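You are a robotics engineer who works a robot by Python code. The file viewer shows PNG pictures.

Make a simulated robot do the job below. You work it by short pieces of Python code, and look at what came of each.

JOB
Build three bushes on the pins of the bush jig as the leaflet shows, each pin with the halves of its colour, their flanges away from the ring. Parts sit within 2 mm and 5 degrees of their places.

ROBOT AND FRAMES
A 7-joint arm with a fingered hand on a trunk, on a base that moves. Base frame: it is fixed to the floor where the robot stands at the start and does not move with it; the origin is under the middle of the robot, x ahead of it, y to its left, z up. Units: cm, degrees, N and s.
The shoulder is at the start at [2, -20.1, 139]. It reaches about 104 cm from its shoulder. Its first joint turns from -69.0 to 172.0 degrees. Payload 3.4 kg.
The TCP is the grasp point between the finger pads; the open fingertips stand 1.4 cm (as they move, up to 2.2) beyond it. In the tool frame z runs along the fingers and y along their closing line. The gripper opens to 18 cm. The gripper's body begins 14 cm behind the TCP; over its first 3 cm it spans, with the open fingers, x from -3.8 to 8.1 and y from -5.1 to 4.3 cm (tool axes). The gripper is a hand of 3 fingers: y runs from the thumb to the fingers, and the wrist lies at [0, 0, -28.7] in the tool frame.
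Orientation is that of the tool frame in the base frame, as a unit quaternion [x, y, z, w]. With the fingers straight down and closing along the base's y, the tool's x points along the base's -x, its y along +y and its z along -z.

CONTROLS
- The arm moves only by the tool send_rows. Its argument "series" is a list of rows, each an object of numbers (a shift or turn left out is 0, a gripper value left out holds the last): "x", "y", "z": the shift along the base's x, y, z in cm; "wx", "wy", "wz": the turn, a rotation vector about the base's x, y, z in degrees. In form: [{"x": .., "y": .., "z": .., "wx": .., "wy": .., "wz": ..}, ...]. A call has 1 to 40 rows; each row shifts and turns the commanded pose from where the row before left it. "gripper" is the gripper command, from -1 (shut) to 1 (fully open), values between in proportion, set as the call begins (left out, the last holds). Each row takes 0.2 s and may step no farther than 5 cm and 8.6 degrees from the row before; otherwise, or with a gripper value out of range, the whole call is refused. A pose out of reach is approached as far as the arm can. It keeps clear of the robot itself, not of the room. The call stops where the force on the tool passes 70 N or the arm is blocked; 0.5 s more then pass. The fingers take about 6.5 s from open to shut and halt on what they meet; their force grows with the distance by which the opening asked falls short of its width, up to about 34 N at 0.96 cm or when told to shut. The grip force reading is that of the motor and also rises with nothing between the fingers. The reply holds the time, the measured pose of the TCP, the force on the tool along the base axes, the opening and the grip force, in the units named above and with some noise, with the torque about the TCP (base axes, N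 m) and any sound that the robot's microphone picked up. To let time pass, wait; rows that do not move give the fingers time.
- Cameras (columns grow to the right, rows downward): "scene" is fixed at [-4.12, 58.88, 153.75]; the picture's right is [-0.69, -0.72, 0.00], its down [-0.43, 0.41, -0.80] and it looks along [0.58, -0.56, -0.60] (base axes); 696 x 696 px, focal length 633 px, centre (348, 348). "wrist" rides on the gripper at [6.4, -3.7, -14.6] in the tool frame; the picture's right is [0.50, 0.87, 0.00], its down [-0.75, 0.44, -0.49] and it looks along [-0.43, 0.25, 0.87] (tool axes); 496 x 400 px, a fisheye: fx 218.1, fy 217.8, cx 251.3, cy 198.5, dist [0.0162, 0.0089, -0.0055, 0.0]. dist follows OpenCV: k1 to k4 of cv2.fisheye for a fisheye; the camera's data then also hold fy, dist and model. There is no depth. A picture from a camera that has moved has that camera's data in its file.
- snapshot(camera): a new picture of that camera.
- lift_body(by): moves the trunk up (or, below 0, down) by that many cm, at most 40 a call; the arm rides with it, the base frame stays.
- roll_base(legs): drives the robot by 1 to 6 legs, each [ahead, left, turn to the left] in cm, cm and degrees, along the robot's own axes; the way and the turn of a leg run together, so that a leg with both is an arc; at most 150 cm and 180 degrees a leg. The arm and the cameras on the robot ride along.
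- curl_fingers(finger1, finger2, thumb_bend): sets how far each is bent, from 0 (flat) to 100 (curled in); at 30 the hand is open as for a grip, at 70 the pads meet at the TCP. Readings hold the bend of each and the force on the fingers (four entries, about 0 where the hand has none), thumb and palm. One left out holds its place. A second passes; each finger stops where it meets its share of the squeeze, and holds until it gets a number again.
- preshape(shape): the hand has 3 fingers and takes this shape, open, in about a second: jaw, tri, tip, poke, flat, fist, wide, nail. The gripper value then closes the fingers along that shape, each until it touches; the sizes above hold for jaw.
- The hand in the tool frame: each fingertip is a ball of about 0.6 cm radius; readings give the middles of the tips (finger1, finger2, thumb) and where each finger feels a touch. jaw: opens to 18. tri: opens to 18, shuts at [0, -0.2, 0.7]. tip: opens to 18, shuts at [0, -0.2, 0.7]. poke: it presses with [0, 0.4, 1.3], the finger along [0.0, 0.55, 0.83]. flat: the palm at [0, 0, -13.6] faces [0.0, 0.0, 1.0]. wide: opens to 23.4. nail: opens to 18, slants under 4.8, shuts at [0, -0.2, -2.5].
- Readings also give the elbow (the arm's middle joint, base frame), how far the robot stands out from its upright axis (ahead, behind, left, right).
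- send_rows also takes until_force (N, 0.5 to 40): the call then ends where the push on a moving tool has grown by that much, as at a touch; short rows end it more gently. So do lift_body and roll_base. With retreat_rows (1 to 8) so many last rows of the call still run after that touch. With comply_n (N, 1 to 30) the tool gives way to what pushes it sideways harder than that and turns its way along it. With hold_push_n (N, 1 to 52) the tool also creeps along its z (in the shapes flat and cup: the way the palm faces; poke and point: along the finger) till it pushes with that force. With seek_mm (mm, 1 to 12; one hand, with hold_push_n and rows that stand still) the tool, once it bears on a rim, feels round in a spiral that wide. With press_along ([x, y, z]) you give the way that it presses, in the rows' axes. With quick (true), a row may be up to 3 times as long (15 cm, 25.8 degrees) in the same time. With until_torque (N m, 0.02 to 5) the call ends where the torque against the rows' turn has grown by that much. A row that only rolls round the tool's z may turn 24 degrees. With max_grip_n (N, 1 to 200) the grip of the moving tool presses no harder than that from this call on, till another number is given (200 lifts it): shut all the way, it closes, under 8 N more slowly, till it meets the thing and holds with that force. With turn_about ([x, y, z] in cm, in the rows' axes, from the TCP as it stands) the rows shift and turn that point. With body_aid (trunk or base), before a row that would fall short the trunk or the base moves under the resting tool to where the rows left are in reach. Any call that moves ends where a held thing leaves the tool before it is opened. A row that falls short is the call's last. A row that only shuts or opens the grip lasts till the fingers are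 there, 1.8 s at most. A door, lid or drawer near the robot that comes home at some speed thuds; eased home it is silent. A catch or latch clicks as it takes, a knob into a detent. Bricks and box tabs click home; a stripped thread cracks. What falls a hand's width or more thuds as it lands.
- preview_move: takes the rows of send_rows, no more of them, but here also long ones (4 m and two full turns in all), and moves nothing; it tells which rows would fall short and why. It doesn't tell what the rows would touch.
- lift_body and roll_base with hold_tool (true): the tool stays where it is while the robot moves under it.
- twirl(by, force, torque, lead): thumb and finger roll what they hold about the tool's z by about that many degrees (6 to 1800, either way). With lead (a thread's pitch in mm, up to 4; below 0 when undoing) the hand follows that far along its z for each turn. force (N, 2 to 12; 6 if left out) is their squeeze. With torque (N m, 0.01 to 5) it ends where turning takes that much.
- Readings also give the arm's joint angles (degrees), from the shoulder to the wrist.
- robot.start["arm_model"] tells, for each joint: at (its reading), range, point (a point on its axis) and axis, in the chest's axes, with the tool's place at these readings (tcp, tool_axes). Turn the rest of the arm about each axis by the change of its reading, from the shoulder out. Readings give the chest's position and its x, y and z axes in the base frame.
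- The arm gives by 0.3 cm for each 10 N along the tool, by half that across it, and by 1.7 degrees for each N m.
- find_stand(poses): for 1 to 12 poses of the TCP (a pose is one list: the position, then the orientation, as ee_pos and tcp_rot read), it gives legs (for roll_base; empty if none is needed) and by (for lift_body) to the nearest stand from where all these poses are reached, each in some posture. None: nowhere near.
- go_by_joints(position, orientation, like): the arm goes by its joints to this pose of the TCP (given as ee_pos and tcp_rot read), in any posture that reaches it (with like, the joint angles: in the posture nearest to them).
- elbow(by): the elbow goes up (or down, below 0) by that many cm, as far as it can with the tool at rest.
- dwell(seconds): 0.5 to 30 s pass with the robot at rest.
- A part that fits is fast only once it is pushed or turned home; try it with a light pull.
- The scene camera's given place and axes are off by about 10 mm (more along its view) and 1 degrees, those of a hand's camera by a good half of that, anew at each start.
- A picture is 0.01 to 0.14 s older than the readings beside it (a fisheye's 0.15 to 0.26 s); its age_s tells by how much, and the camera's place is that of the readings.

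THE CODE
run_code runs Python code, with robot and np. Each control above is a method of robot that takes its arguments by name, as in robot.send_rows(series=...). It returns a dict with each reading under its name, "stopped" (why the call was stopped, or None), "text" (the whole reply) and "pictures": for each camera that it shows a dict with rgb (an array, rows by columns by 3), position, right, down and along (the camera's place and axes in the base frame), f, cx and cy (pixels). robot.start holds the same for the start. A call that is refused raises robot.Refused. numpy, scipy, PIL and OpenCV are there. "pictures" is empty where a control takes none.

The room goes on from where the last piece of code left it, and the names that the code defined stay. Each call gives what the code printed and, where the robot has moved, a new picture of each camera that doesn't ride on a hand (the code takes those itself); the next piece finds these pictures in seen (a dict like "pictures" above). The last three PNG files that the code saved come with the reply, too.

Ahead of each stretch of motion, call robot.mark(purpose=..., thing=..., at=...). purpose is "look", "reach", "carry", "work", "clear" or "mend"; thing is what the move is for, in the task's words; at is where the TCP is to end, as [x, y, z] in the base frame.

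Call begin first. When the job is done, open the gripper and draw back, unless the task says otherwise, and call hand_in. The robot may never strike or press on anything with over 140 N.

Request:
begin()

```text
The code runs in /workdir/runs/start0.
clock: 0.0
ee_pos: [33.47, -34.44, 120.16]
tcp_rot: [0.001, 1.0, 0.001, -0.001]
force: [0.3, 0.1, 0.2]
wrist_torque: [0.03, 0.05, 0.02]
finger_gap: 17.97
grasp_force: 0.1
shape: jaw
bend: [30.0, 30.0, 30.0]
finger forces: [0.0, 0.0, 0.0, 0.0, 0.1, 0.0]
fingertips: [[8.26, 4.77, 0.71], [-8.29, 4.77, 0.78], [0.04, -9.66, 0.67]]
joint angles: [-1.4, 147.2, -19.2, 126.3, -42.3, 48.7, 97.6]
elbow: [6.09, -41.73, 170.57]
trunk travel left (down, up): [-49.5, 4.7]
robot x, y, heading: [-0.3, 0.09, -0.3]
stands out: [42.7, 29.0, 26.9, 50.2]
chest position: [0.19, -0.58, 138.9]
chest axes: [[1.0, 0.0, -0.0027], [0.0, 1.0, 0.0048], [0.0027, -0.0048, 1.0]]
at 0 s; pictures: scene
```

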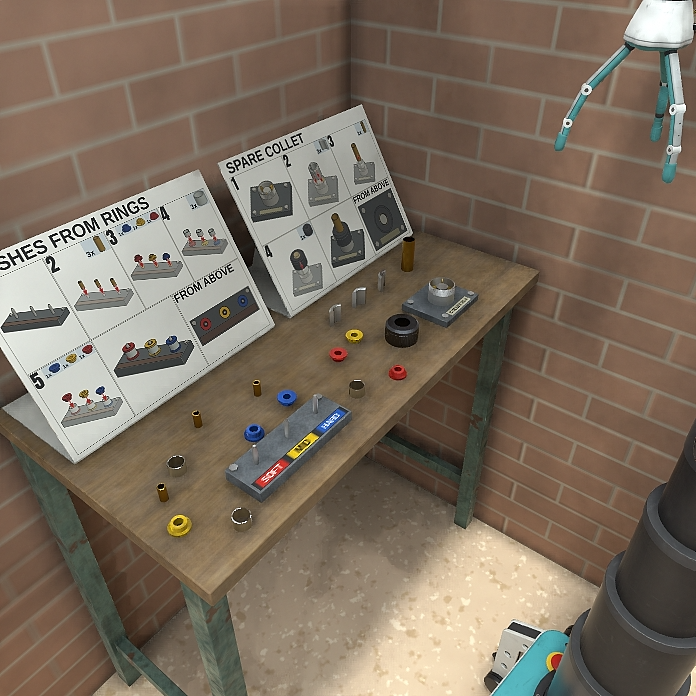

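```python
from PIL import Image
import cv2
print(robot.start.keys())
s=robot.start['pictures']['scene']
print({k:v for k,v in s.items() if k!='rgb'})
print(robot.start['arm_model'])
def crop(rgb,box,sc,name):
    im=Image.fromarray(rgb).crop(box)
    im=im.resize((int(im.width*sc),int(im.height*sc)),Image.LANCZOS); im.save(name)
ims=[robot.snapshot(camera='scene') for i in range(8)]
print(ims[0].keys())
A=np.mean([i['pictures']['scene']['rgb'].astype(float) for i in ims],axis=0).astype(np.uint8)
A0=A
crop(A,(0,160,290,470),4,'a.png')
crop(A,(140,350,380,550),5,'b.png')
w=robot.snapshot(camera='wrist')['pictures']['wrist']
print({k:v for k,v in w.items() if k!='rgb'})
crop(w['rgb'],(0,0,496,400),2,'c.png')
```

```text
dict_keys(['stopped', 'text', 'clock', 'ee_pos', 'tcp_rot', 'force', 'wrist_torque', 'finger_gap', 'grasp_force', 'shape', 'bend', 'finger forces', 'fingertips', 'joint angles', 'elbow', 'trunk travel left (down, up)', 'robot x, y, heading', 'stands out', 'chest position', 'chest axes', 'pictures', 'arm_model'])
{'position': array([ -4.12,  58.88, 153.75]), 'right': array([-0.6925, -0.7214,  0.    ]), 'down': array([-0.4296,  0.4124, -0.8033]), 'along': array([ 0.5795, -0.5563, -0.5955]), 'f': 632.8, 'cx': 348.0, 'cy': 348.0, 'age_s': 0.094}
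{'at': [-1.37, 147.24, -19.2, 126.33, -42.28, 48.67, 97.65], 'range': [[-66.0, 170.0], [-23.0, 147.0], [-147.0, 147.0], [2.0, 144.0], [-164.0, 164.0], [-115.0, 115.0], [-172.0, 172.0]], 'point': [[1.81, -11.93, 0.12], [1.81, -19.43, 0.15], [2.03, -25.63, 9.89], [5.57, -40.98, 31.97], [15.88, -41.82, 26.28], [33.02, -32.96, 10.31], [33.04, -33.01, 4.81]], 'axis': [[0.0, -1.0, 0.0048], [-0.9997, 0.0001, 0.0226], [0.019, -0.537, 0.8434], [0.3404, 0.7966, 0.4996], [0.7461, 0.0945, -0.6591], [-0.1331, 0.9911, -0.0085], [0.0028, -0.0082, -1.0]], 'slides': [False, False, False, False, False, False, False], 'tcp': [33.1, -33.2, -18.41], 'tool_axes': [[-1.0, 0.0, -0.0028], [0.0, 1.0, -0.0082], [0.0028, -0.0082, -1.0]]}
dict_keys(['stopped', 'text', 'taken', 'pictures'])
{'position': array([ 27.04, -38.13, 134.62]), 'right': array([-0.5004,  0.8658,  0.0018]), 'down': array([0.7543, 0.4349, 0.4919]), 'along': array([ 0.4251,  0.2475, -0.8707]), 'f': 218.1, 'cx': 251.3, 'cy': 198.5, 'fy': 217.8, 'dist': array([ 0.0162,  0.0089, -0.0055,  0.    ]), 'model': 'fisheye', 'age_s': 0.192}
at 0 s; pictures: a.png, b.png, c.png
```

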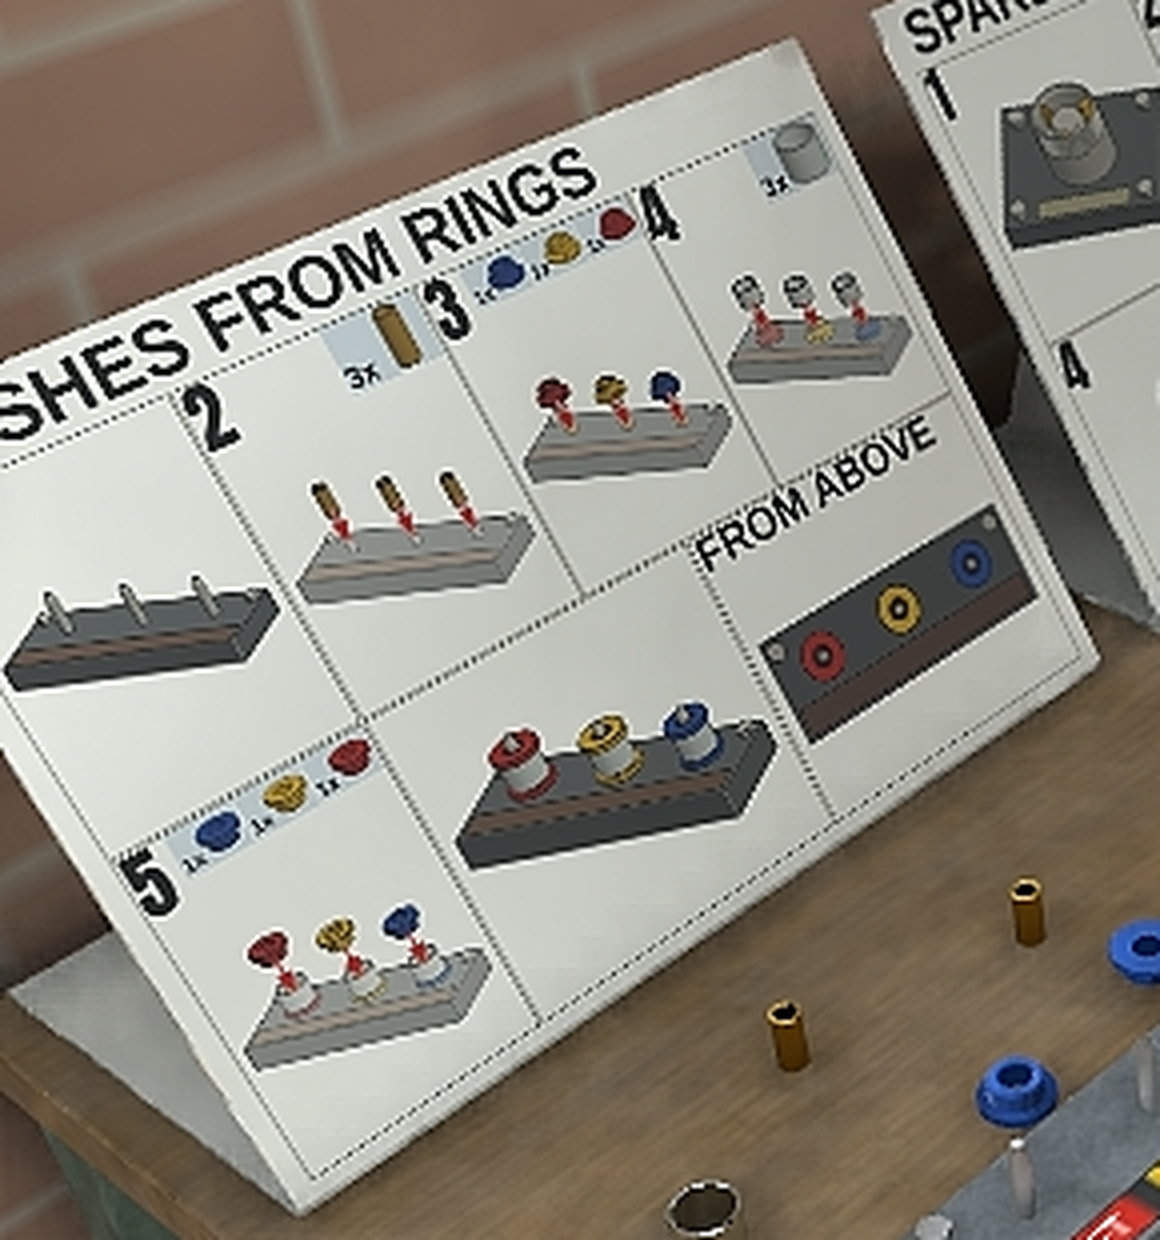

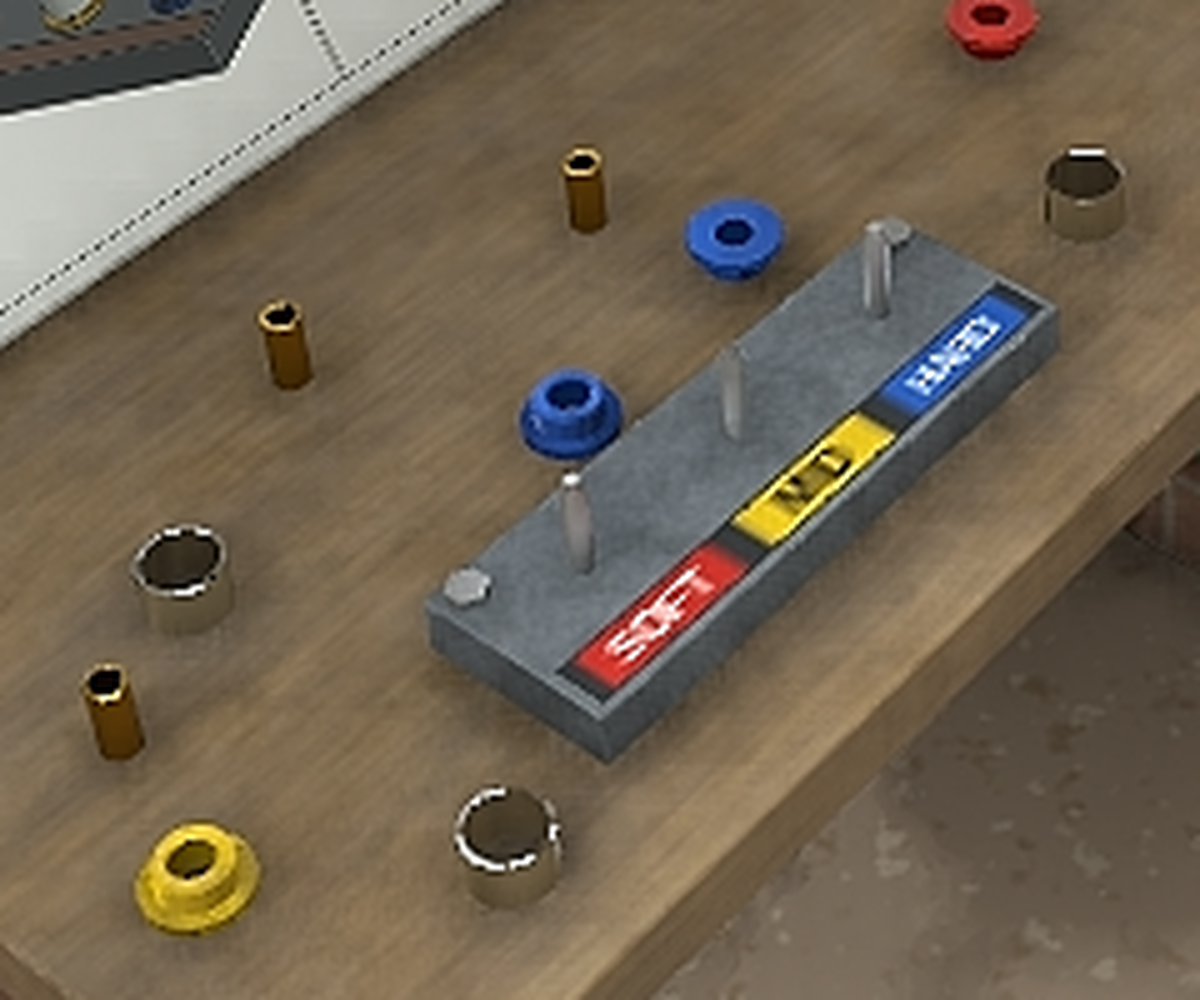

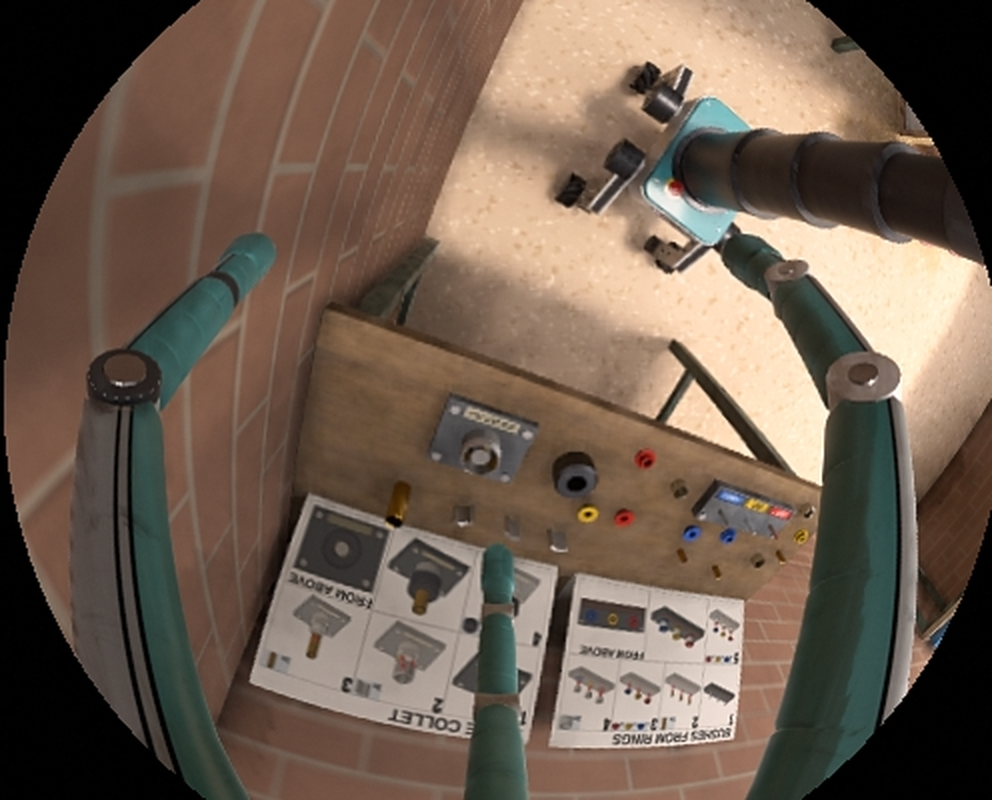

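```python
crop(A,(310,230,490,410),6,'a.png')
ws=[robot.snapshot(camera='wrist')['pictures']['wrist'] for i in range(8)]
W0=dict(ws[0]); W0['rgb']=np.mean([x['rgb'].astype(float) for x in ws],axis=0).astype(np.uint8)
for k in ['position','right','down','along']: 
    print(k,np.std([x[k] for x in ws],axis=0)); W0[k]=np.mean([x[k] for x in ws],axis=0)
crop(W0['rgb'],(260,200,420,310),7,'b.png')
crop(A,(20,300,260,440),5,'c.png')
S0=dict(s); S0['rgb']=A0
```

```text
position [3.55271368e-15 0.00000000e+00 0.00000000e+00]
right [0.00000000e+00 0.00000000e+00 2.16840434e-19]
down [1.11022302e-16 5.55111512e-17 1.11022302e-16]
along [0.00000000e+00 2.77555756e-17 1.11022302e-16]
at 0 s; pictures: a.png, b.png, c.png
```

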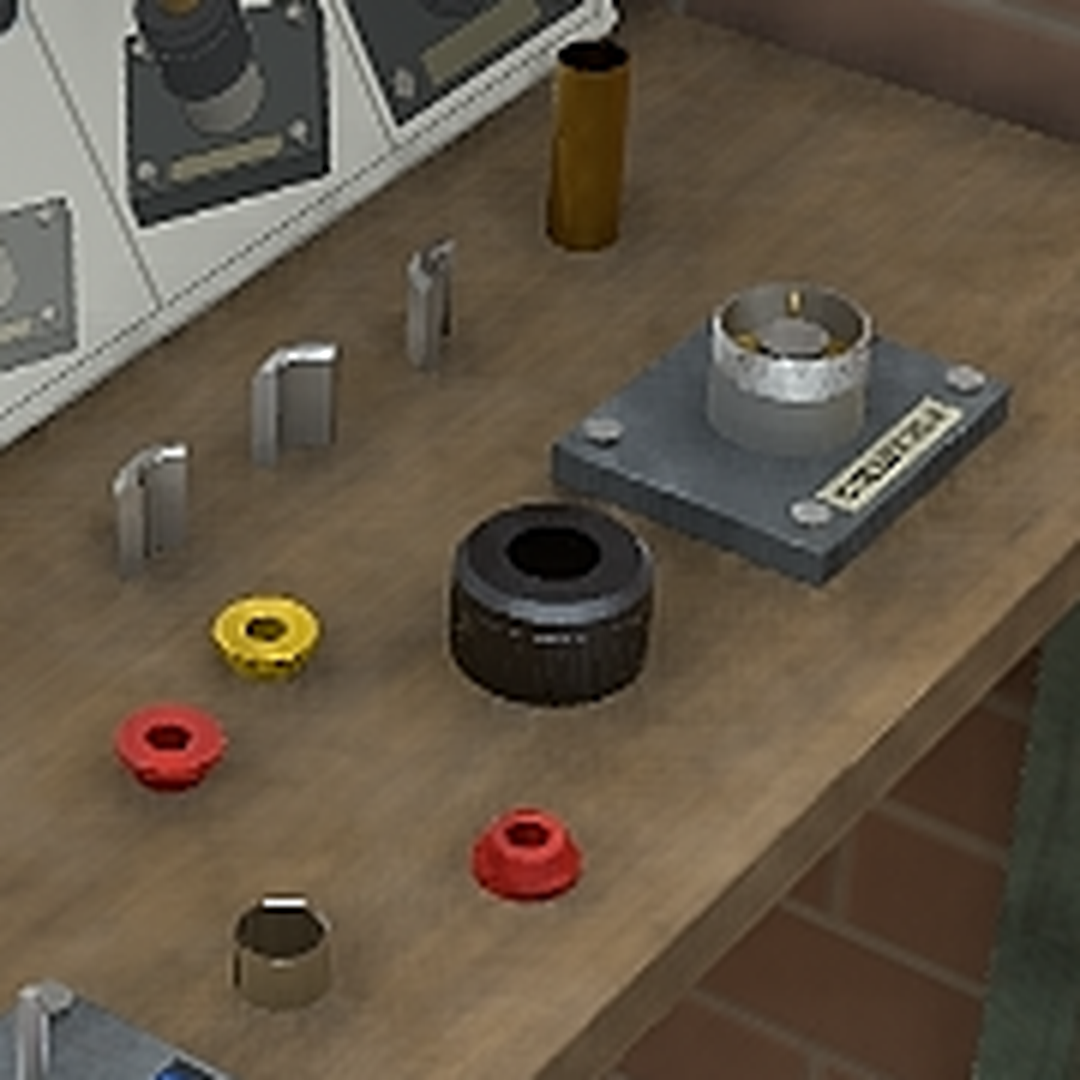

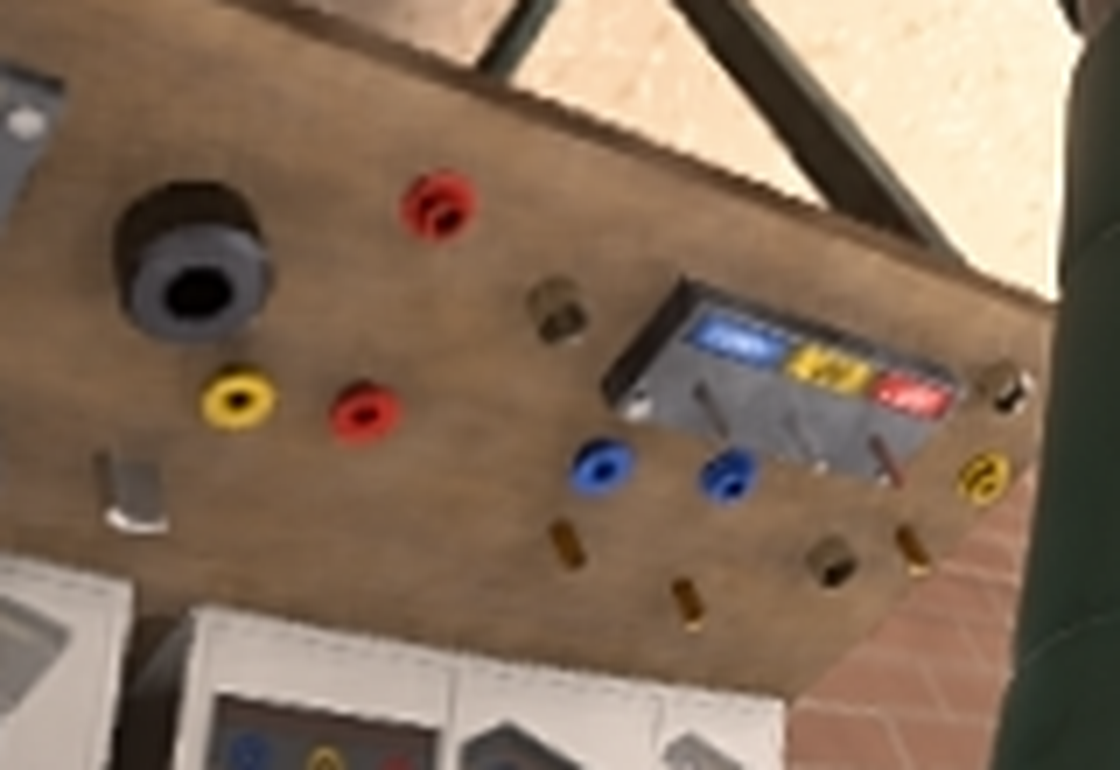

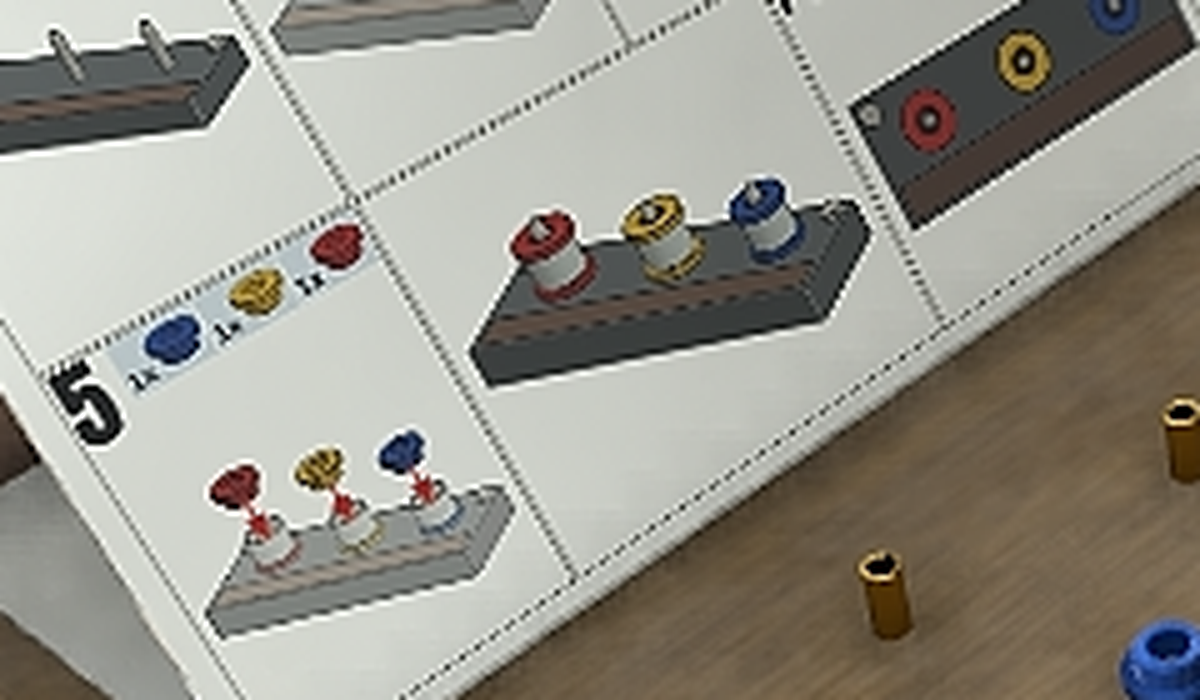

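```python
from scipy.spatial.transform import Rotation as Rot
from scipy.optimize import least_squares
np.set_printoptions(precision=3,suppress=True,linewidth=150)
def camR(c):
    M=np.array([c['right'],c['down'],c['along']]).T
    u,_,vt=np.linalg.svd(M); return u@vt
def ray_c(c,uv):
    u,v=uv
    if c.get('model')=='fisheye':
        x=(u-c['cx'])/c['f']; y=(v-c['cy'])/c['fy']; td=np.hypot(x,y); t=td; k=c['dist']
        for i in range(20): t=td/(1+k[0]*t**2+k[1]*t**4+k[2]*t**6+k[3]*t**8)
        d=np.array([np.sin(t)*x/max(td,1e-9),np.sin(t)*y/max(td,1e-9),np.cos(t)])
    else:
        d=np.array([(u-c['cx'])/c['f'],(v-c['cy'])/c['f'],1]); d/=np.linalg.norm(d)
    return d
def ray(c,uv): return np.array(c['position']),camR(c)@ray_c(c,uv)
def proj(c,P):
    P=np.asarray(P,float); q=(P-np.array(c['position']))@camR(c)
    x,y,z=q[...,0],q[...,1],q[...,2]
    if c.get('model')=='fisheye':
        r=np.maximum(np.hypot(x,y),1e-9); t=np.arctan2(r,z); k=c['dist']
        td=t*(1+k[0]*t**2+k[1]*t**4+k[2]*t**6+k[3]*t**8)
        return np.stack([c['cx']+c['f']*td*x/r,c['cy']+c['fy']*td*y/r],-1)
    return np.stack([c['cx']+c['f']*x/z,c['cy']+c['f']*y/z],-1)
def tri(obs):
    M=np.zeros((3,3));b=np.zeros(3);rs=[]
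    for c,uv in obs:
        o,d=ray(c,uv);Pm=np.eye(3)-np.outer(d,d);M+=Pm;b+=Pm@o;rs.append((o,Pm))
    X=np.linalg.solve(M,b)
    return X,[round(float(np.linalg.norm(Pm@(X-o))),2) for o,Pm in rs]
def onz(c,uv,z):
    o,d=ray(c,uv); return o+d*(z-o[2])/d[2]
def un(box,sc,p): return (box[0]+(p[0])/sc-0.5, box[1]+p[1]/sc-0.5)
sb=lambda *p: un((140,350),5,p); sa=lambda *p: un((310,230),6,p); wb=lambda *p: un((260,200),7,p)
pts={'yU':(sa(266,628),wb(238,400)),'rU':(sa(169,737),wb(365,413)),'rD':(sa(527,833),wb(445,215)),
'bU':(sb(734,232),wb(603,470)),'bD':(sb(568,392),wb(733,485)),'yD':(sb(191,858),wb(990,484)),
'ring3':(sb(1085,175),wb(563,320)),'ring2':(sb(181,560),wb(837,570)),'ring1':(sb(507,828),wb(1012,396)),
'sl3':(sb(581,162),wb(576,568)),'sl2':(sb(280,316),wb(696,625)),'sl1':(sb(105,683),wb(921,570)),
'pinBbase':(sb(877,312),wb(700,385)),'pinRtop':(sb(571,481),wb(900,485)),'pinRbase':(sb(582,566),wb(875,440)),
'scrB':(sb(892,230),wb(638,408)),'nut':(sa(553,551),wb(197,292)),'cornerB':(sb(1058,308),wb(695,297))}
for k,(a,b) in pts.items(): print(k,*tri([(S0,a),(W0,b)]))
```

```text
yU [60.266 -4.619 89.42 ] [0.32, 0.32]
rU [58.413  0.983 89.351] [0.33, 0.33]
rD [48.424 -3.122 89.331] [0.4, 0.4]
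bU [56.04  14.284 89.337] [0.11, 0.11]
bD [53.965 22.251 89.251] [0.1, 0.1]
yD [47.281 39.141 89.221] [0.07, 0.07]
ring3 [49.86   4.96  89.821] [0.27, 0.27]
ring2 [55.782 34.116 89.711] [0.05, 0.05]
ring1 [42.168 33.101 89.757] [0.06, 0.06]
sl3 [60.714 16.592 90.817] [0.02, 0.02]
sl2 [61.419 27.213 90.788] [0.19, 0.19]
sl1 [52.768 38.209 90.759] [0.32, 0.32]
pinBbase [49.57  13.988 89.991] [0.19, 0.19]
pinRtop [47.786 26.466 93.201] [0.03, 0.03]
pinRbase [47.704 26.527 90.093] [0.06, 0.06]
scrB [51.665 11.545 90.468] [0.15, 0.15]
nut [ 54.872 -11.08   91.658] [0.43, 0.43]
cornerB [46.078  9.824 89.784] [0.23, 0.23]
at 0 s; pictures: none, as the robot has not moved
```

```python
R0=Rot.from_quat([0,1,0,0])
def quat(yaw): return (Rot.from_euler('z',yaw,degrees=True)*R0).as_quat()
P0={k:tri([(S0,a),(W0,b)])[0] for k,(a,b) in pts.items()}
names=['yU','rU','rD','bU','bD','yD','ring1','ring2','ring3','sl1','sl2','sl3']
for yaw in (0,54):
    r=robot.find_stand(poses=[[float(P0[k][0]),float(P0[k][1]),89.4]+[float(x) for x in quat(yaw)] for k in names]); print(r['text'])
for n,p in dict(fl=(213,593),fr=(538,271),bl=(2,408),leafL=(76,462),leafR=(274,325),leaf2L=(290,316)).items(): print(n,onz(S0,p,88))
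for n,p in dict(a=sb(427,600),b=sb(605,715),c=sb(1058,308),d=sb(893,213)).items(): print(n,onz(S0,p,90))
print(tri([(S0,(198,170)),(W0,(549/2,747/2))]))
```

```text
legs: [[15.0, 15.0, 0.0]]
by: 0.0
legs: [[15.0, 15.0, 0.0]]
by: 0.0
fl [36.563 41.274 88.   ]
fr [ 51.868 -49.842  88.   ]
bl [85.685 46.863 88.   ]
leafL [66.919 43.608 88.   ]
leafR [74.377  2.346 88.   ]
leaf2L [74.643 -1.674 88.   ]
a [49.596 30.243 90.   ]
b [43.116 29.222 90.   ]
c [46.2    9.935 90.   ]
d [52.858 10.592 90.   ]
(array([ 87.88 ,   5.553, 114.602]), [0.17, 0.17])
at 0 s; pictures: scene
```

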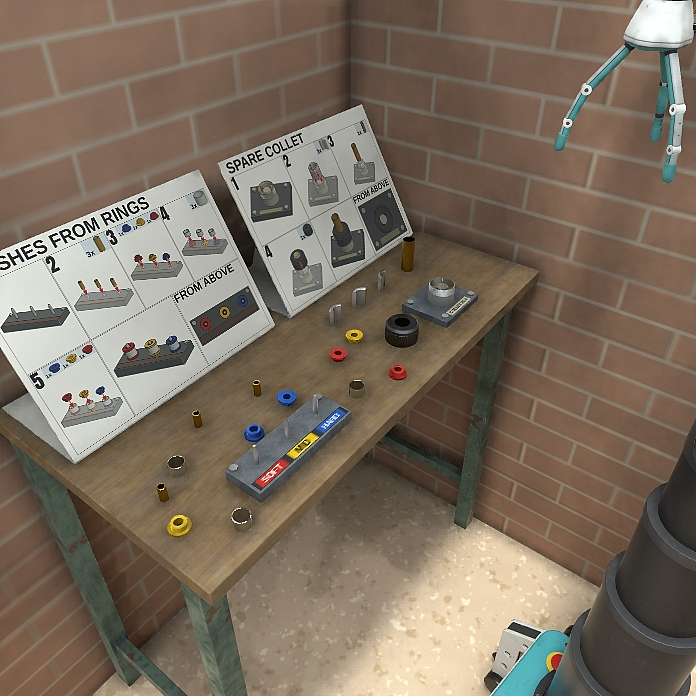

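```python
LOG=[]; VIEWS=[]
def show(r,keys=('stopped','clock','ee_pos','tcp_rot','force','wrist_torque','finger_gap','grasp_force','finger forces','fingertips','joint angles')):
    print('; '.join(f"{k}={r.get(k)}" for k in keys))
def snap(cam,n=6):
    ps=[robot.snapshot(camera=cam)['pictures'][cam] for i in range(n)]
    c=dict(ps[-1]); c['rgbf']=np.mean([p['rgb'].astype(np.float32) for p in ps],axis=0); c['rgb']=np.clip(c['rgbf']+0.5,0,255).astype(np.uint8)
    c['pstd']=np.std([p['position'] for p in ps],axis=0)
    return c
def view(r,tag):
    w=snap('wrist'); s=snap('scene')
    VIEWS.append(dict(w=w,s=s,r={k:v for k,v in r.items() if k!='pictures'},tag=tag)); return VIEWS[-1]
VIEWS.append(dict(w=W0,s=S0,r=robot.start,tag='start'))
robot.mark(purpose='reach',thing='first sleeve',at=[38.5,-12.4,120.2])
r=robot.roll_base(legs=[[5,22,0]]); print(r['text']); last=r
v=view(r,'rolled'); print({k:x for k,x in v['w'].items() if 'rgb' not in k})
crop(v['w']['rgb'],(0,0,496,400),2,'a.png')
```

```text
clock: 2.4
ee_pos: [38.33, -12.23, 120.07]
tcp_rot: [0.002, 1.0, 0.0, -0.001]
force: [0.8, 0.3, 0.0]
wrist_torque: [-0.02, -0.02, -0.01]
finger_gap: 17.97
grasp_force: 0.0
shape: jaw
bend: [30.0, 30.0, 30.0]
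finger forces: [0.0, 0.0, 0.1, 0.0, 0.1, 0.1]
fingertips: [[8.26, 4.77, 0.71], [-8.29, 4.77, 0.78], [0.04, -9.66, 0.67]]
joint angles: [-1.4, 147.3, -19.2, 126.4, -42.2, 48.7, 97.7]
elbow: [10.81, -19.56, 170.83]
trunk travel left (down, up): [-49.5, 4.7]
robot x, y, heading: [5.02, 22.17, -0.2]
stands out: [42.6, 28.5, 25.9, 50.1]
chest position: [5.31, 21.54, 138.92]
chest axes: [[1.0, -0.0031, -0.0027], [0.0031, 1.0, 0.0044], [0.0026, -0.0044, 1.0]]
{'position': array([ 31.82, -15.99, 134.65]), 'right': array([-0.497,  0.868,  0.002]), 'down': array([0.757, 0.432, 0.49 ]), 'along': array([ 0.424,  0.245, -0.872]), 'f': 218.1, 'cx': 251.3, 'cy': 198.5, 'fy': 217.8, 'dist': array([ 0.016,  0.009, -0.005,  0.   ]), 'model': 'fisheye', 'age_s': 0.17, 'pstd': array([0., 0., 0.])}
at 2 s; pictures: scene, a.png
```

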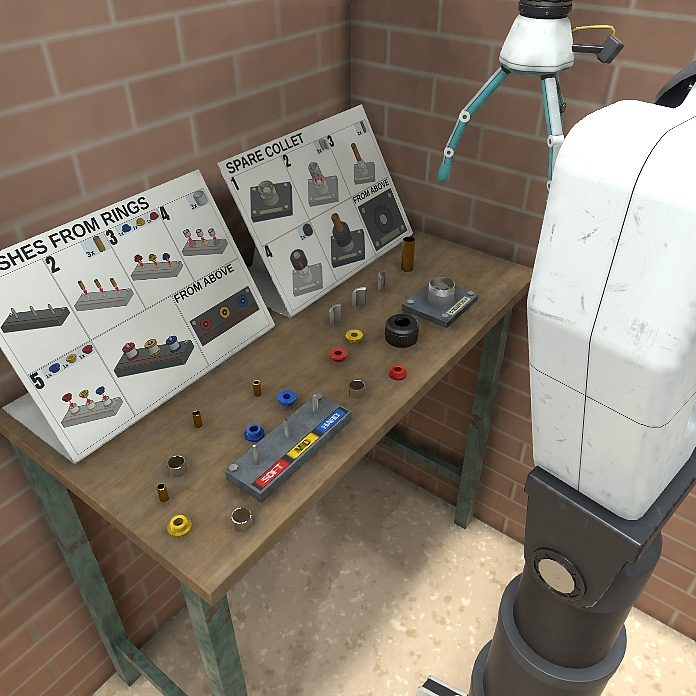

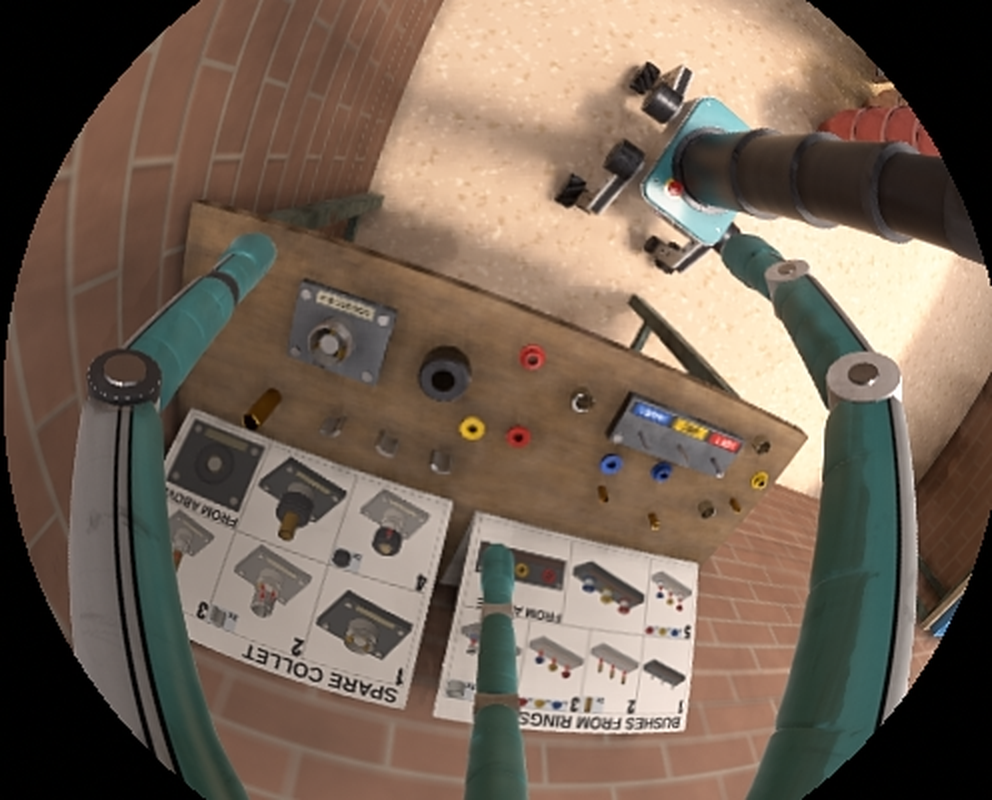

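```python
CMD=dict(p=np.array([38.30,-12.25,120.1]),R=Rot.from_quat([0.002,1.0,0.0,-0.001]))
def gv(gap): return float(np.clip(gap/9-1,-1,1))
def mkrows(wps,yaw=None,step=3.0,nmin=2,R=None):
    P=np.array([CMD['p']]+[np.array(w,float) for w in wps])
    for it in range(3):   # round the corners
        if len(P)<3: break
        Q=[P[0]]
        for i in range(1,len(P)-1):
            a,b=P[i-1]-P[i],P[i+1]-P[i]; la,lb=np.linalg.norm(a),np.linalg.norm(b); d=0.3*min(la,lb)
            Q+= [P[i]+a/la*d,P[i]+b/lb*d]
        Q.append(P[-1]); P=np.array(Q)
    L=np.r_[0,np.cumsum(np.linalg.norm(np.diff(P,axis=0),axis=1))]
    R1=R if R is not None else (CMD['R'] if yaw is None else Rot.from_quat(quat(yaw)))
    rv=np.degrees((R1*CMD['R'].inv()).as_rotvec())
    n=int(min(40,max(nmin,np.ceil(1.5*L[-1]/step),np.ceil(1.5*np.linalg.norm(rv)/8))))
    t=np.linspace(0,1,n+1); sm=3*t**2-2*t**3
    X=np.array([np.interp(sm*L[-1],L,P[:,k]) for k in range(3)]).T
    rows=[dict(zip(('x','y','z','wx','wy','wz'),[float(a) for a in np.r_[X[i+1]-X[i],rv*(sm[i+1]-sm[i])]])) for i in range(n)]
    return rows,P[-1],R1
def go(wps,yaw=None,gap=None,step=3.0,nmin=2,R=None,**kw):
    global last
    rows,p,R1=mkrows(wps,yaw,step,nmin,R)
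    if gap is not None: kw['gripper']=gv(gap)
    r=robot.send_rows(series=rows,**kw); last=r
    if r['stopped']: CMD['p']=np.array(r['ee_pos']); CMD['R']=R1; print('STOPPED',r['stopped'])
    else: CMD['p']=p; CMD['R']=R1
    LOG.append((CMD['p'].copy(),{k:v for k,v in r.items() if k!='pictures'}))
    return r
rows,_,_=mkrows([[60.7,16.6,94]],54,4.5); print(robot.preview_move(series=rows)['text'])
robot.mark(purpose='reach',thing='first sleeve',at=[60.7,16.6,90.5])
r=go([[50,4,104]],yaw=30,gap=11,step=4); show(r)
v=view(r,'way1'); print({k:x for k,x in v['w'].items() if 'rgb' not in k})
crop(v['w']['rgb'],(0,0,496,400),2.4,'a.png')
```

```text
would fall short: row 10, 11, 12, 13, 14, 15 (row 10: joint 1, 2 at its end (1 is at the shoulder); short by 1.6 cm and 2.0 degrees; another posture of the arm reaches the last pose; with body_aid the robot looks for a place from which the rows are in reach)
fingertips at the last pose, as now bent (base frame): [[51.8, 12.8, 93.3], [61.6, 26.2, 93.3], [68.4, 11.0, 93.3]]
stopped=None; clock=5.6; ee_pos=[50.06, 4.04, 103.92]; tcp_rot=[-0.258, 0.966, 0.001, 0.0]; force=[0.3, -0.5, 0.2]; wrist_torque=[0.01, -0.05, 0.0]; finger_gap=11.1; grasp_force=0.1; finger forces=[0.1, 0.0, 0.0, 0.0, 0.0, 0.0]; fingertips=[[5.27, 3.14, 0.77], [-5.32, 3.12, 0.86], [-0.02, -6.09, 0.79]]; joint angles=[-56.3, 143.0, 33.5, 108.9, -71.2, 51.4, 111.7]
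{'position': array([ 46.24,  -2.33, 118.5 ]), 'right': array([-0.865,  0.501,  0.001]), 'down': array([0.437, 0.752, 0.493]), 'along': array([ 0.246,  0.427, -0.87 ]), 'f': 218.1, 'cx': 251.3, 'cy': 198.5, 'fy': 217.8, 'dist': array([ 0.016,  0.009, -0.005,  0.   ]), 'model': 'fisheye', 'age_s': 0.175, 'pstd': array([0., 0., 0.])}
at 6 s; pictures: scene, a.png
```

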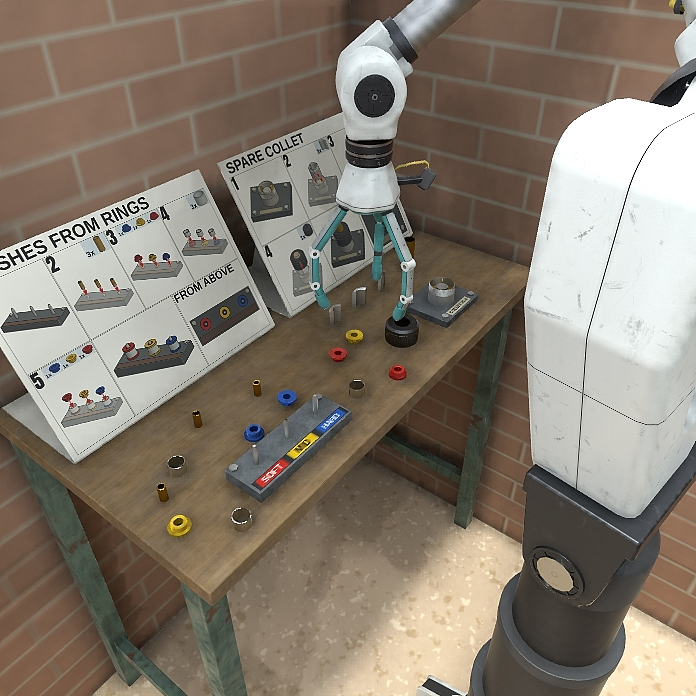

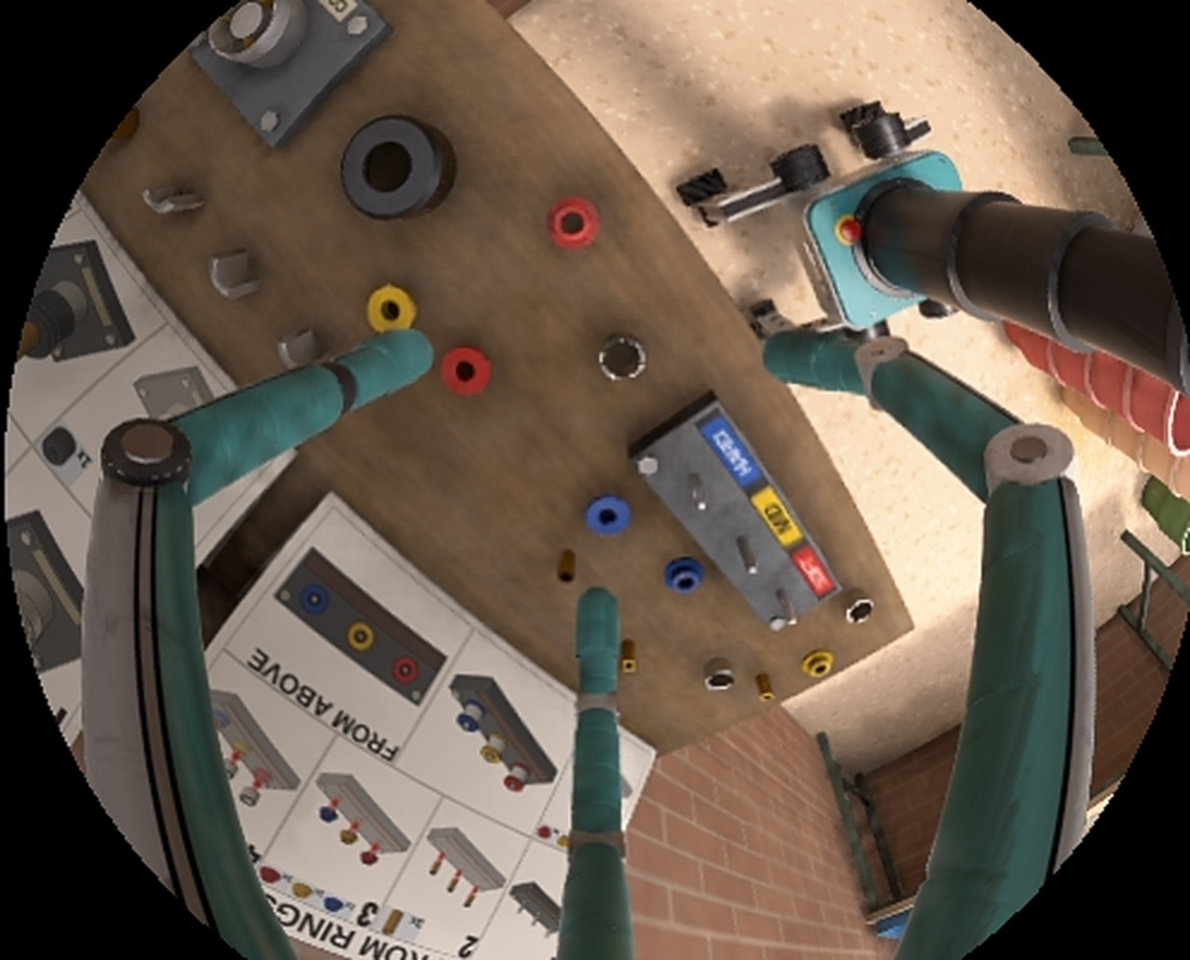

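```python
print(last['text'])
AM=robot.start['arm_model']; at=np.array(AM['at']); rng=np.array(AM['range']); AP=np.array(AM['point']); AX=np.array(AM['axis']); AX/=np.linalg.norm(AX,axis=1)[:,None]
def fk(q,r=None):
    r=r or last
    R=np.eye(3);t=np.zeros(3);el=None
    for i in range(7):
        if i==3: el=R@AP[3]+t
        Ri=Rot.from_rotvec(AX[i]*np.radians(q[i]-at[i])).as_matrix()
        t=t+R@(AP[i]-Ri@AP[i]); R=R@Ri
    C=np.array(r['chest axes']).T; c=np.array(r['chest position'])
    return C@(R@np.array(AM['tcp'])+t)+c, C@R@np.array(AM['tool_axes']).T, C@el+c
print(fk(last['joint angles']))
def ik(p,yaw,q0,elz):
    Rt=Rot.from_quat(quat(yaw)).as_matrix()
    def f(q):
        P,R,el=fk(q); return np.r_[P-p,30*Rot.from_matrix(R@Rt.T).as_rotvec(),0.1*(el[2]-elz)]
    s=least_squares(f,np.clip(q0,rng[:,0]+1,rng[:,1]-1),bounds=(rng[:,0],rng[:,1])); return s.x,np.linalg.norm(s.fun[:6]),fk(s.x)[2]
q=np.array(last['joint angles'])
for elz in (160,155,150,145,140,135):
    q,e,el=ik(np.array([50,4,104]),30,q,elz); print(elz,q.round(),round(e,2),el.round())
for elz in (142,135):
  for k in names:
    q2,e,el=ik(P0[k],54,q,elz); print(k,q2.round(),round(e,2),el.round())
```

```text
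clock: 5.6
ee_pos: [50.06, 4.04, 103.92]
tcp_rot: [-0.258, 0.966, 0.001, 0.0]
force: [0.3, -0.5, 0.2]
wrist_torque: [0.01, -0.05, 0.0]
finger_gap: 11.1
grasp_force: 0.1
shape: jaw
bend: [46.0, 46.0, 45.0]
finger forces: [0.1, 0.0, 0.0, 0.0, 0.0, 0.0]
fingertips: [[5.27, 3.14, 0.77], [-5.32, 3.12, 0.86], [-0.02, -6.09, 0.79]]
joint angles: [-56.3, 143.0, 33.5, 108.9, -71.2, 51.4, 111.7]
elbow: [34.95, -20.23, 154.38]
joints allow a turn about the tool's z of: [60.0, -280.0]
trunk travel left (down, up): [-49.5, 4.7]
robot x, y, heading: [4.96, 22.26, -0.2]
stands out: [56.2, 28.5, 25.9, 51.0]
chest position: [5.27, 21.55, 139.06]
chest axes: [[1.0, -0.0031, -0.0041], [0.0031, 1.0, 0.0041], [0.0041, -0.0041, 1.0]]
(array([ 49.655,   4.595, 104.281]), array([[-0.867, -0.499, -0.002],
       [-0.499,  0.867, -0.004],
       [ 0.004, -0.003, -1.   ]]), array([ 34.941, -19.692, 154.481]))
160 [-53. 147.  26. 109. -65.  45. 107.] 0.04 [ 35. -18. 157.]
155 [-55. 144.  31. 108. -70.  49. 110.] 0.0 [ 35. -19. 155.]
150 [-64. 136.  45. 108. -79.  60. 113.] 0.0 [ 34. -23. 150.]
145 [-66. 135.  48. 108. -80.  62. 114.] 0.02 [ 34. -24. 149.]
140 [-66. 135.  48. 108. -80.  62. 114.] 0.04 [ 34. -24. 149.]
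135 [-66. 135.  48. 108. -80.  62. 114.] 0.06 [ 34. -24. 149.]
yU [-66. 147.  14.  90. -49.  30.  55.] 4.28 [ 38. -18. 149.]
rU [-66. 147.  19.  95. -60.  31.  68.] 5.41 [ 38. -18. 150.]
rD [-66. 147.  14. 103. -71.  27.  80.] 0.62 [ 38. -18. 150.]
bU [-66. 147.  30. 103. -72.  33.  86.] 10.77 [ 38. -18. 150.]
bD [-66. 147.  35. 108. -76.  32.  94.] 14.82 [ 38. -17. 150.]
yD [-66. 147.  43. 117. -80.  31. 106.] 24.85 [ 39. -17. 151.]
ring1 [-66. 147.  41. 121. -85.  33. 112.] 19.94 [ 39. -17. 150.]
ring2 [-66. 147.  41. 110. -75.  31.  96.] 22.54 [ 39. -17. 150.]
ring3 [-66. 147.  24. 106. -76.  32.  89.] 4.06 [ 38. -18. 150.]
sl1 [-66. 147.  43. 113. -77.  32. 101.] 24.18 [ 39. -17. 151.]
sl2 [-66. 147.  38. 103. -70.  33.  88.] 19.04 [ 38. -17. 150.]
sl3 [-66. 147.  33. 100. -69.  34.  82.] 12.63 [ 38. -17. 150.]
yU [-66. 147.  14.  90. -49.  30.  55.] 4.28 [ 38. -18. 149.]
rU [-66. 147.  19.  95. -60.  31.  67.] 5.41 [ 38. -18. 150.]
rD [-66. 147.  14. 103. -71.  27.  80.] 0.62 [ 38. -18. 150.]
bU [-66. 147.  30. 103. -72.  33.  86.] 10.77 [ 38. -18. 150.]
bD [-66. 147.  35. 108. -76.  32.  94.] 14.82 [ 38. -17. 150.]
yD [-66. 147.  43. 117. -80.  31. 106.] 24.85 [ 39. -17. 151.]
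ring1 [-66. 147.  41. 121. -85.  33. 112.] 19.94 [ 39. -17. 150.]
ring2 [-66. 147.  41. 110. -75.  31.  96.] 22.54 [ 39. -17. 150.]
ring3 [-66. 147.  24. 106. -76.  32.  89.] 4.06 [ 38. -18. 150.]
sl1 [-66. 147.  43. 113. -77.  32. 101.] 24.18 [ 39. -17. 151.]
sl2 [-66. 147.  38. 103. -70.  33.  88.] 19.04 [ 38. -17. 150.]
sl3 [-66. 147.  33. 100. -69.  34.  82.] 12.63 [ 38. -17. 150.]
at 6 s; pictures: none, as the robot has not moved
```

```python
for elz in (145,135,125,118):
  q,e,el=ik(np.array([56,12,100]),48,np.array([70,40,-70,100,-60,80,100.]),elz); print(elz,q.round(),round(e,2),el.round())
  for k in ['yU','rD','yD','ring1','sl2','sl3','pinBbase']:
    q2,e,el=ik(P0[k],54,q,elz-5); print('  ',k,q2.round(),round(e,2),el.round())
```

```text
145 [ 103.   31. -125.   93.  -79.   62.   97.] 0.0 [ 41. -16. 145.]
   yU [  96.   41. -136.   78.  -74.   51.   65.] 0.0 [ 38. -21. 140.]
   rD [  97.   51. -133.  101.  -94.   52.   85.] 0.0 [ 33. -27. 140.]
   yD [  95.  -10. -132.   76.  -71.   50.  113.] 0.0 [ 45.  11. 140.]
   ring1 [  94.   -0. -127.   92.  -86.   52.  126.] 0.0 [ 46.   5. 140.]
   sl2 [  95.    3. -136.   65.  -61.   52.   86.] 0.0 [ 46.   3. 140.]
   sl3 [  95.   18. -131.   75.  -73.   53.   85.] 0.0 [ 44.  -8. 140.]
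   pinBbase [  95.   28. -129.   98.  -90.   53.  104.] 0.0 [ 42. -14. 140.]
135 [ 83.  37. -96.  93. -96.  80.  98.] 0.0 [ 39. -19. 135.]
   yU [ 71.  49. -92.  78. -99.  71.  67.] 0.0 [ 33. -25. 130.]
   rD [  66.   59.  -91.  102. -107.   72.   81.] 0.0 [ 27. -29. 130.]
   yD [  78.   -1. -107.   75.  -98.   71.  115.] 0.0 [ 44.   6. 130.]
   ring1 [  78.    8. -107.   93. -104.   72.  124.] 0.0 [ 44.  -1. 130.]
   sl2 [  77.   11. -100.   63.  -96.   73.   90.] 0.0 [ 44.  -2. 130.]
   sl3 [ 76.  26. -97.  74. -99.  74.  87.] 0.0 [ 42. -12. 130.]
   pinBbase [  75.   36. -101.   98. -105.   73.  101.] 0.0 [ 39. -18. 130.]
125 [  63.   35.  -66.   93. -112.   98.   93.] 0.0 [ 37. -18. 125.]
   yU [  46.   44.  -50.   79. -121.   90.   60.] 0.0 [ 30. -23. 120.]
   rD [  34.   54.  -48.  103. -120.   89.   73.] 0.0 [ 22. -28. 120.]
   yD [  60.    2.  -82.   77. -121.   89.  109.] 0.0 [ 41.   4. 120.]
   ring1 [  60.   12.  -85.   94. -120.   90.  117.] 0.0 [ 40.  -3. 120.]
   sl2 [  58.   10.  -65.   65. -126.   92.   83.] 0.0 [ 40.  -2. 120.]
   sl3 [  56.   24.  -64.   76. -122.   92.   80.] 0.0 [ 38. -11. 120.]
   pinBbase [  53.   36.  -70.   99. -120.   90.   94.] 0.0 [ 34. -18. 120.]
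118 [  49.   29.  -45.   95. -126.  111.   87.] 0.0 [ 35. -15. 118.]
   yU [  33.   33.  -23.   82. -140.  102.   50.] 0.0 [ 27. -18. 113.]
   rD [  20.   44.  -25.  104. -132.  102.   64.] 0.0 [ 19. -23. 113.]
   yD [  45.   -1.  -62.   79. -141.  102.   99.] 0.0 [ 35.   6. 113.]
   ring1 [  46.   10.  -68.   95. -134.  102.  108.] 0.0 [ 35.  -2. 113.]
   sl2 [  44.    1.  -36.   70. -154.  105.   70.] 0.0 [ 35.   3. 113.]
   sl3 [  42.   16.  -38.   79. -143.  105.   69.] 0.0 [ 34.  -7. 113.]
   pinBbase [  38.   30.  -49.  101. -132.  103.   85.] 0.0 [ 30. -15. 113.]
at 6 s; pictures: none, as the robot has not moved
```

```python
q0=np.array(last['joint angles'])
for elz in (145,138):
  q1,e,el=ik(np.array([54,12,102]),54,np.array([80,40,-90,100,-90,80,100.]),elz); print(q1.round(1))
  for t in np.linspace(0,1,11):
    P,R,el=fk(q0+(q1-q0)*t); print(round(t,1),P.round(1),R[:,2].round(2),el.round())
```

```text
[ 103.1   34.4 -121.    97.5  -81.7   65.5   94.2]
0.0 [ 49.7   4.6 104.3] [-0. -0. -1.] [ 35. -20. 154.]
0.1 [ 52.2  -9.6 108.7] [ 0.09 -0.07 -0.99] [ 27. -26. 157.]
0.2 [ 50.3 -19.5 110.4] [ 0.13 -0.06 -0.99] [ 18. -31. 156.]
0.3 [ 47.3 -23.6 108.4] [ 0.15  0.03 -0.99] [ 12. -34. 151.]
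0.4 [ 45.9 -21.7 104.2] [ 0.16  0.18 -0.97] [  9. -36. 144.]
0.5 [ 46.5 -15.1 100.3] [ 0.14  0.33 -0.93] [ 10. -36. 137.]
0.6 [48.2 -5.6 98.3] [ 0.09  0.45 -0.89] [ 15. -35. 132.]
0.7 [49.6  3.9 98.2] [ 0.    0.5  -0.87] [ 22. -32. 130.]
0.8 [50.2 11.1 99. ] [-0.07  0.43 -0.9 ] [ 30. -28. 131.]
0.9 [ 51.1  14.1 100. ] [-0.09  0.26 -0.96] [ 36. -23. 137.]
1.0 [ 54.  12. 102.] [-0. -0. -1.] [ 40. -17. 145.]
[  89.2   38.6 -101.2   97.4  -92.3   78.4   94.9]
0.0 [ 49.7   4.6 104.3] [-0. -0. -1.] [ 35. -20. 154.]
0.1 [ 52.2  -9.1 108.6] [ 0.08 -0.09 -0.99] [ 27. -26. 157.]
0.2 [ 50.5 -19.1 110.5] [ 0.11 -0.1  -0.99] [ 19. -30. 156.]
0.3 [ 47.4 -24.2 109.2] [ 0.12 -0.04 -0.99] [ 13. -34. 152.]
0.4 [ 45.3 -24.1 105.5] [ 0.11  0.08 -0.99] [ 10. -36. 146.]
0.5 [ 45.2 -19.4 101.3] [ 0.1   0.21 -0.97] [ 10. -36. 139.]
0.6 [ 46.7 -11.7  98.5] [ 0.06  0.32 -0.95] [ 13. -35. 133.]
0.7 [48.6 -2.9 97.5] [-0.    0.37 -0.93] [ 19. -33. 129.]
0.8 [50.3  5.  98.2] [-0.06  0.34 -0.94] [ 27. -30. 129.]
0.9 [51.7 10.3 99.7] [-0.07  0.21 -0.97] [ 34. -25. 132.]
1.0 [ 54.  12. 102.] [-0. -0. -1.] [ 39. -20. 138.]
at 6 s; pictures: none, as the robot has not moved
```

```python
q1,e,el=ik(np.array([54,12,103]),54,np.array([80,40,-90,100,-90,80,100.]),141)
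try:
    r=robot.go_by_joints(position=[54,12,103],orientation=[float(x) for x in quat(54)],like=[float(x) for x in q1]); last=r
    print(r['text']); CMD['p']=np.array([54,12,103.]); CMD['R']=Rot.from_quat(quat(54))
    v=view(r,'way2'); print({k:x for k,x in v['w'].items() if 'rgb' not in k})
    crop(v['w']['rgb'],(0,0,496,400),2.4,'a.png')
except robot.Refused as ex: print('refused',ex)
```

```text
clock: 12.0
ee_pos: [53.91, 12.0, 103.04]
tcp_rot: [-0.454, 0.891, 0.003, -0.001]
force: [0.9, 0.2, 0.3]
wrist_torque: [-0.03, 0.01, 0.0]
finger_gap: 11.1
grasp_force: 0.1
shape: jaw
bend: [46.0, 46.0, 45.0]
finger forces: [0.1, 0.0, 0.1, 0.2, 0.0, 0.0]
fingertips: [[5.27, 3.14, 0.77], [-5.32, 3.12, 0.86], [-0.02, -6.09, 0.79]]
joint angles: [95.5, 37.3, -107.4, 98.2, -87.6, 75.5, 95.7]
elbow: [39.45, -18.78, 140.71]
trunk travel left (down, up): [-49.5, 4.7]
robot x, y, heading: [4.96, 22.26, -0.2]
stands out: [60.1, 28.5, 26.0, 49.5]
chest position: [5.43, 21.46, 138.66]
chest axes: [[1.0, -0.0031, -0.0046], [0.0031, 1.0, 0.0038], [0.0046, -0.0039, 1.0]]
{'position': array([ 53.11,   4.52, 117.67]), 'right': array([-0.995,  0.104,  0.005]), 'down': array([0.093, 0.865, 0.493]), 'along': array([ 0.046,  0.491, -0.87 ]), 'f': 218.1, 'cx': 251.3, 'cy': 198.5, 'fy': 217.8, 'dist': array([ 0.016,  0.009, -0.005,  0.   ]), 'model': 'fisheye', 'age_s': 0.176, 'pstd': array([0., 0., 0.])}
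at 12 s; pictures: scene, a.png
```

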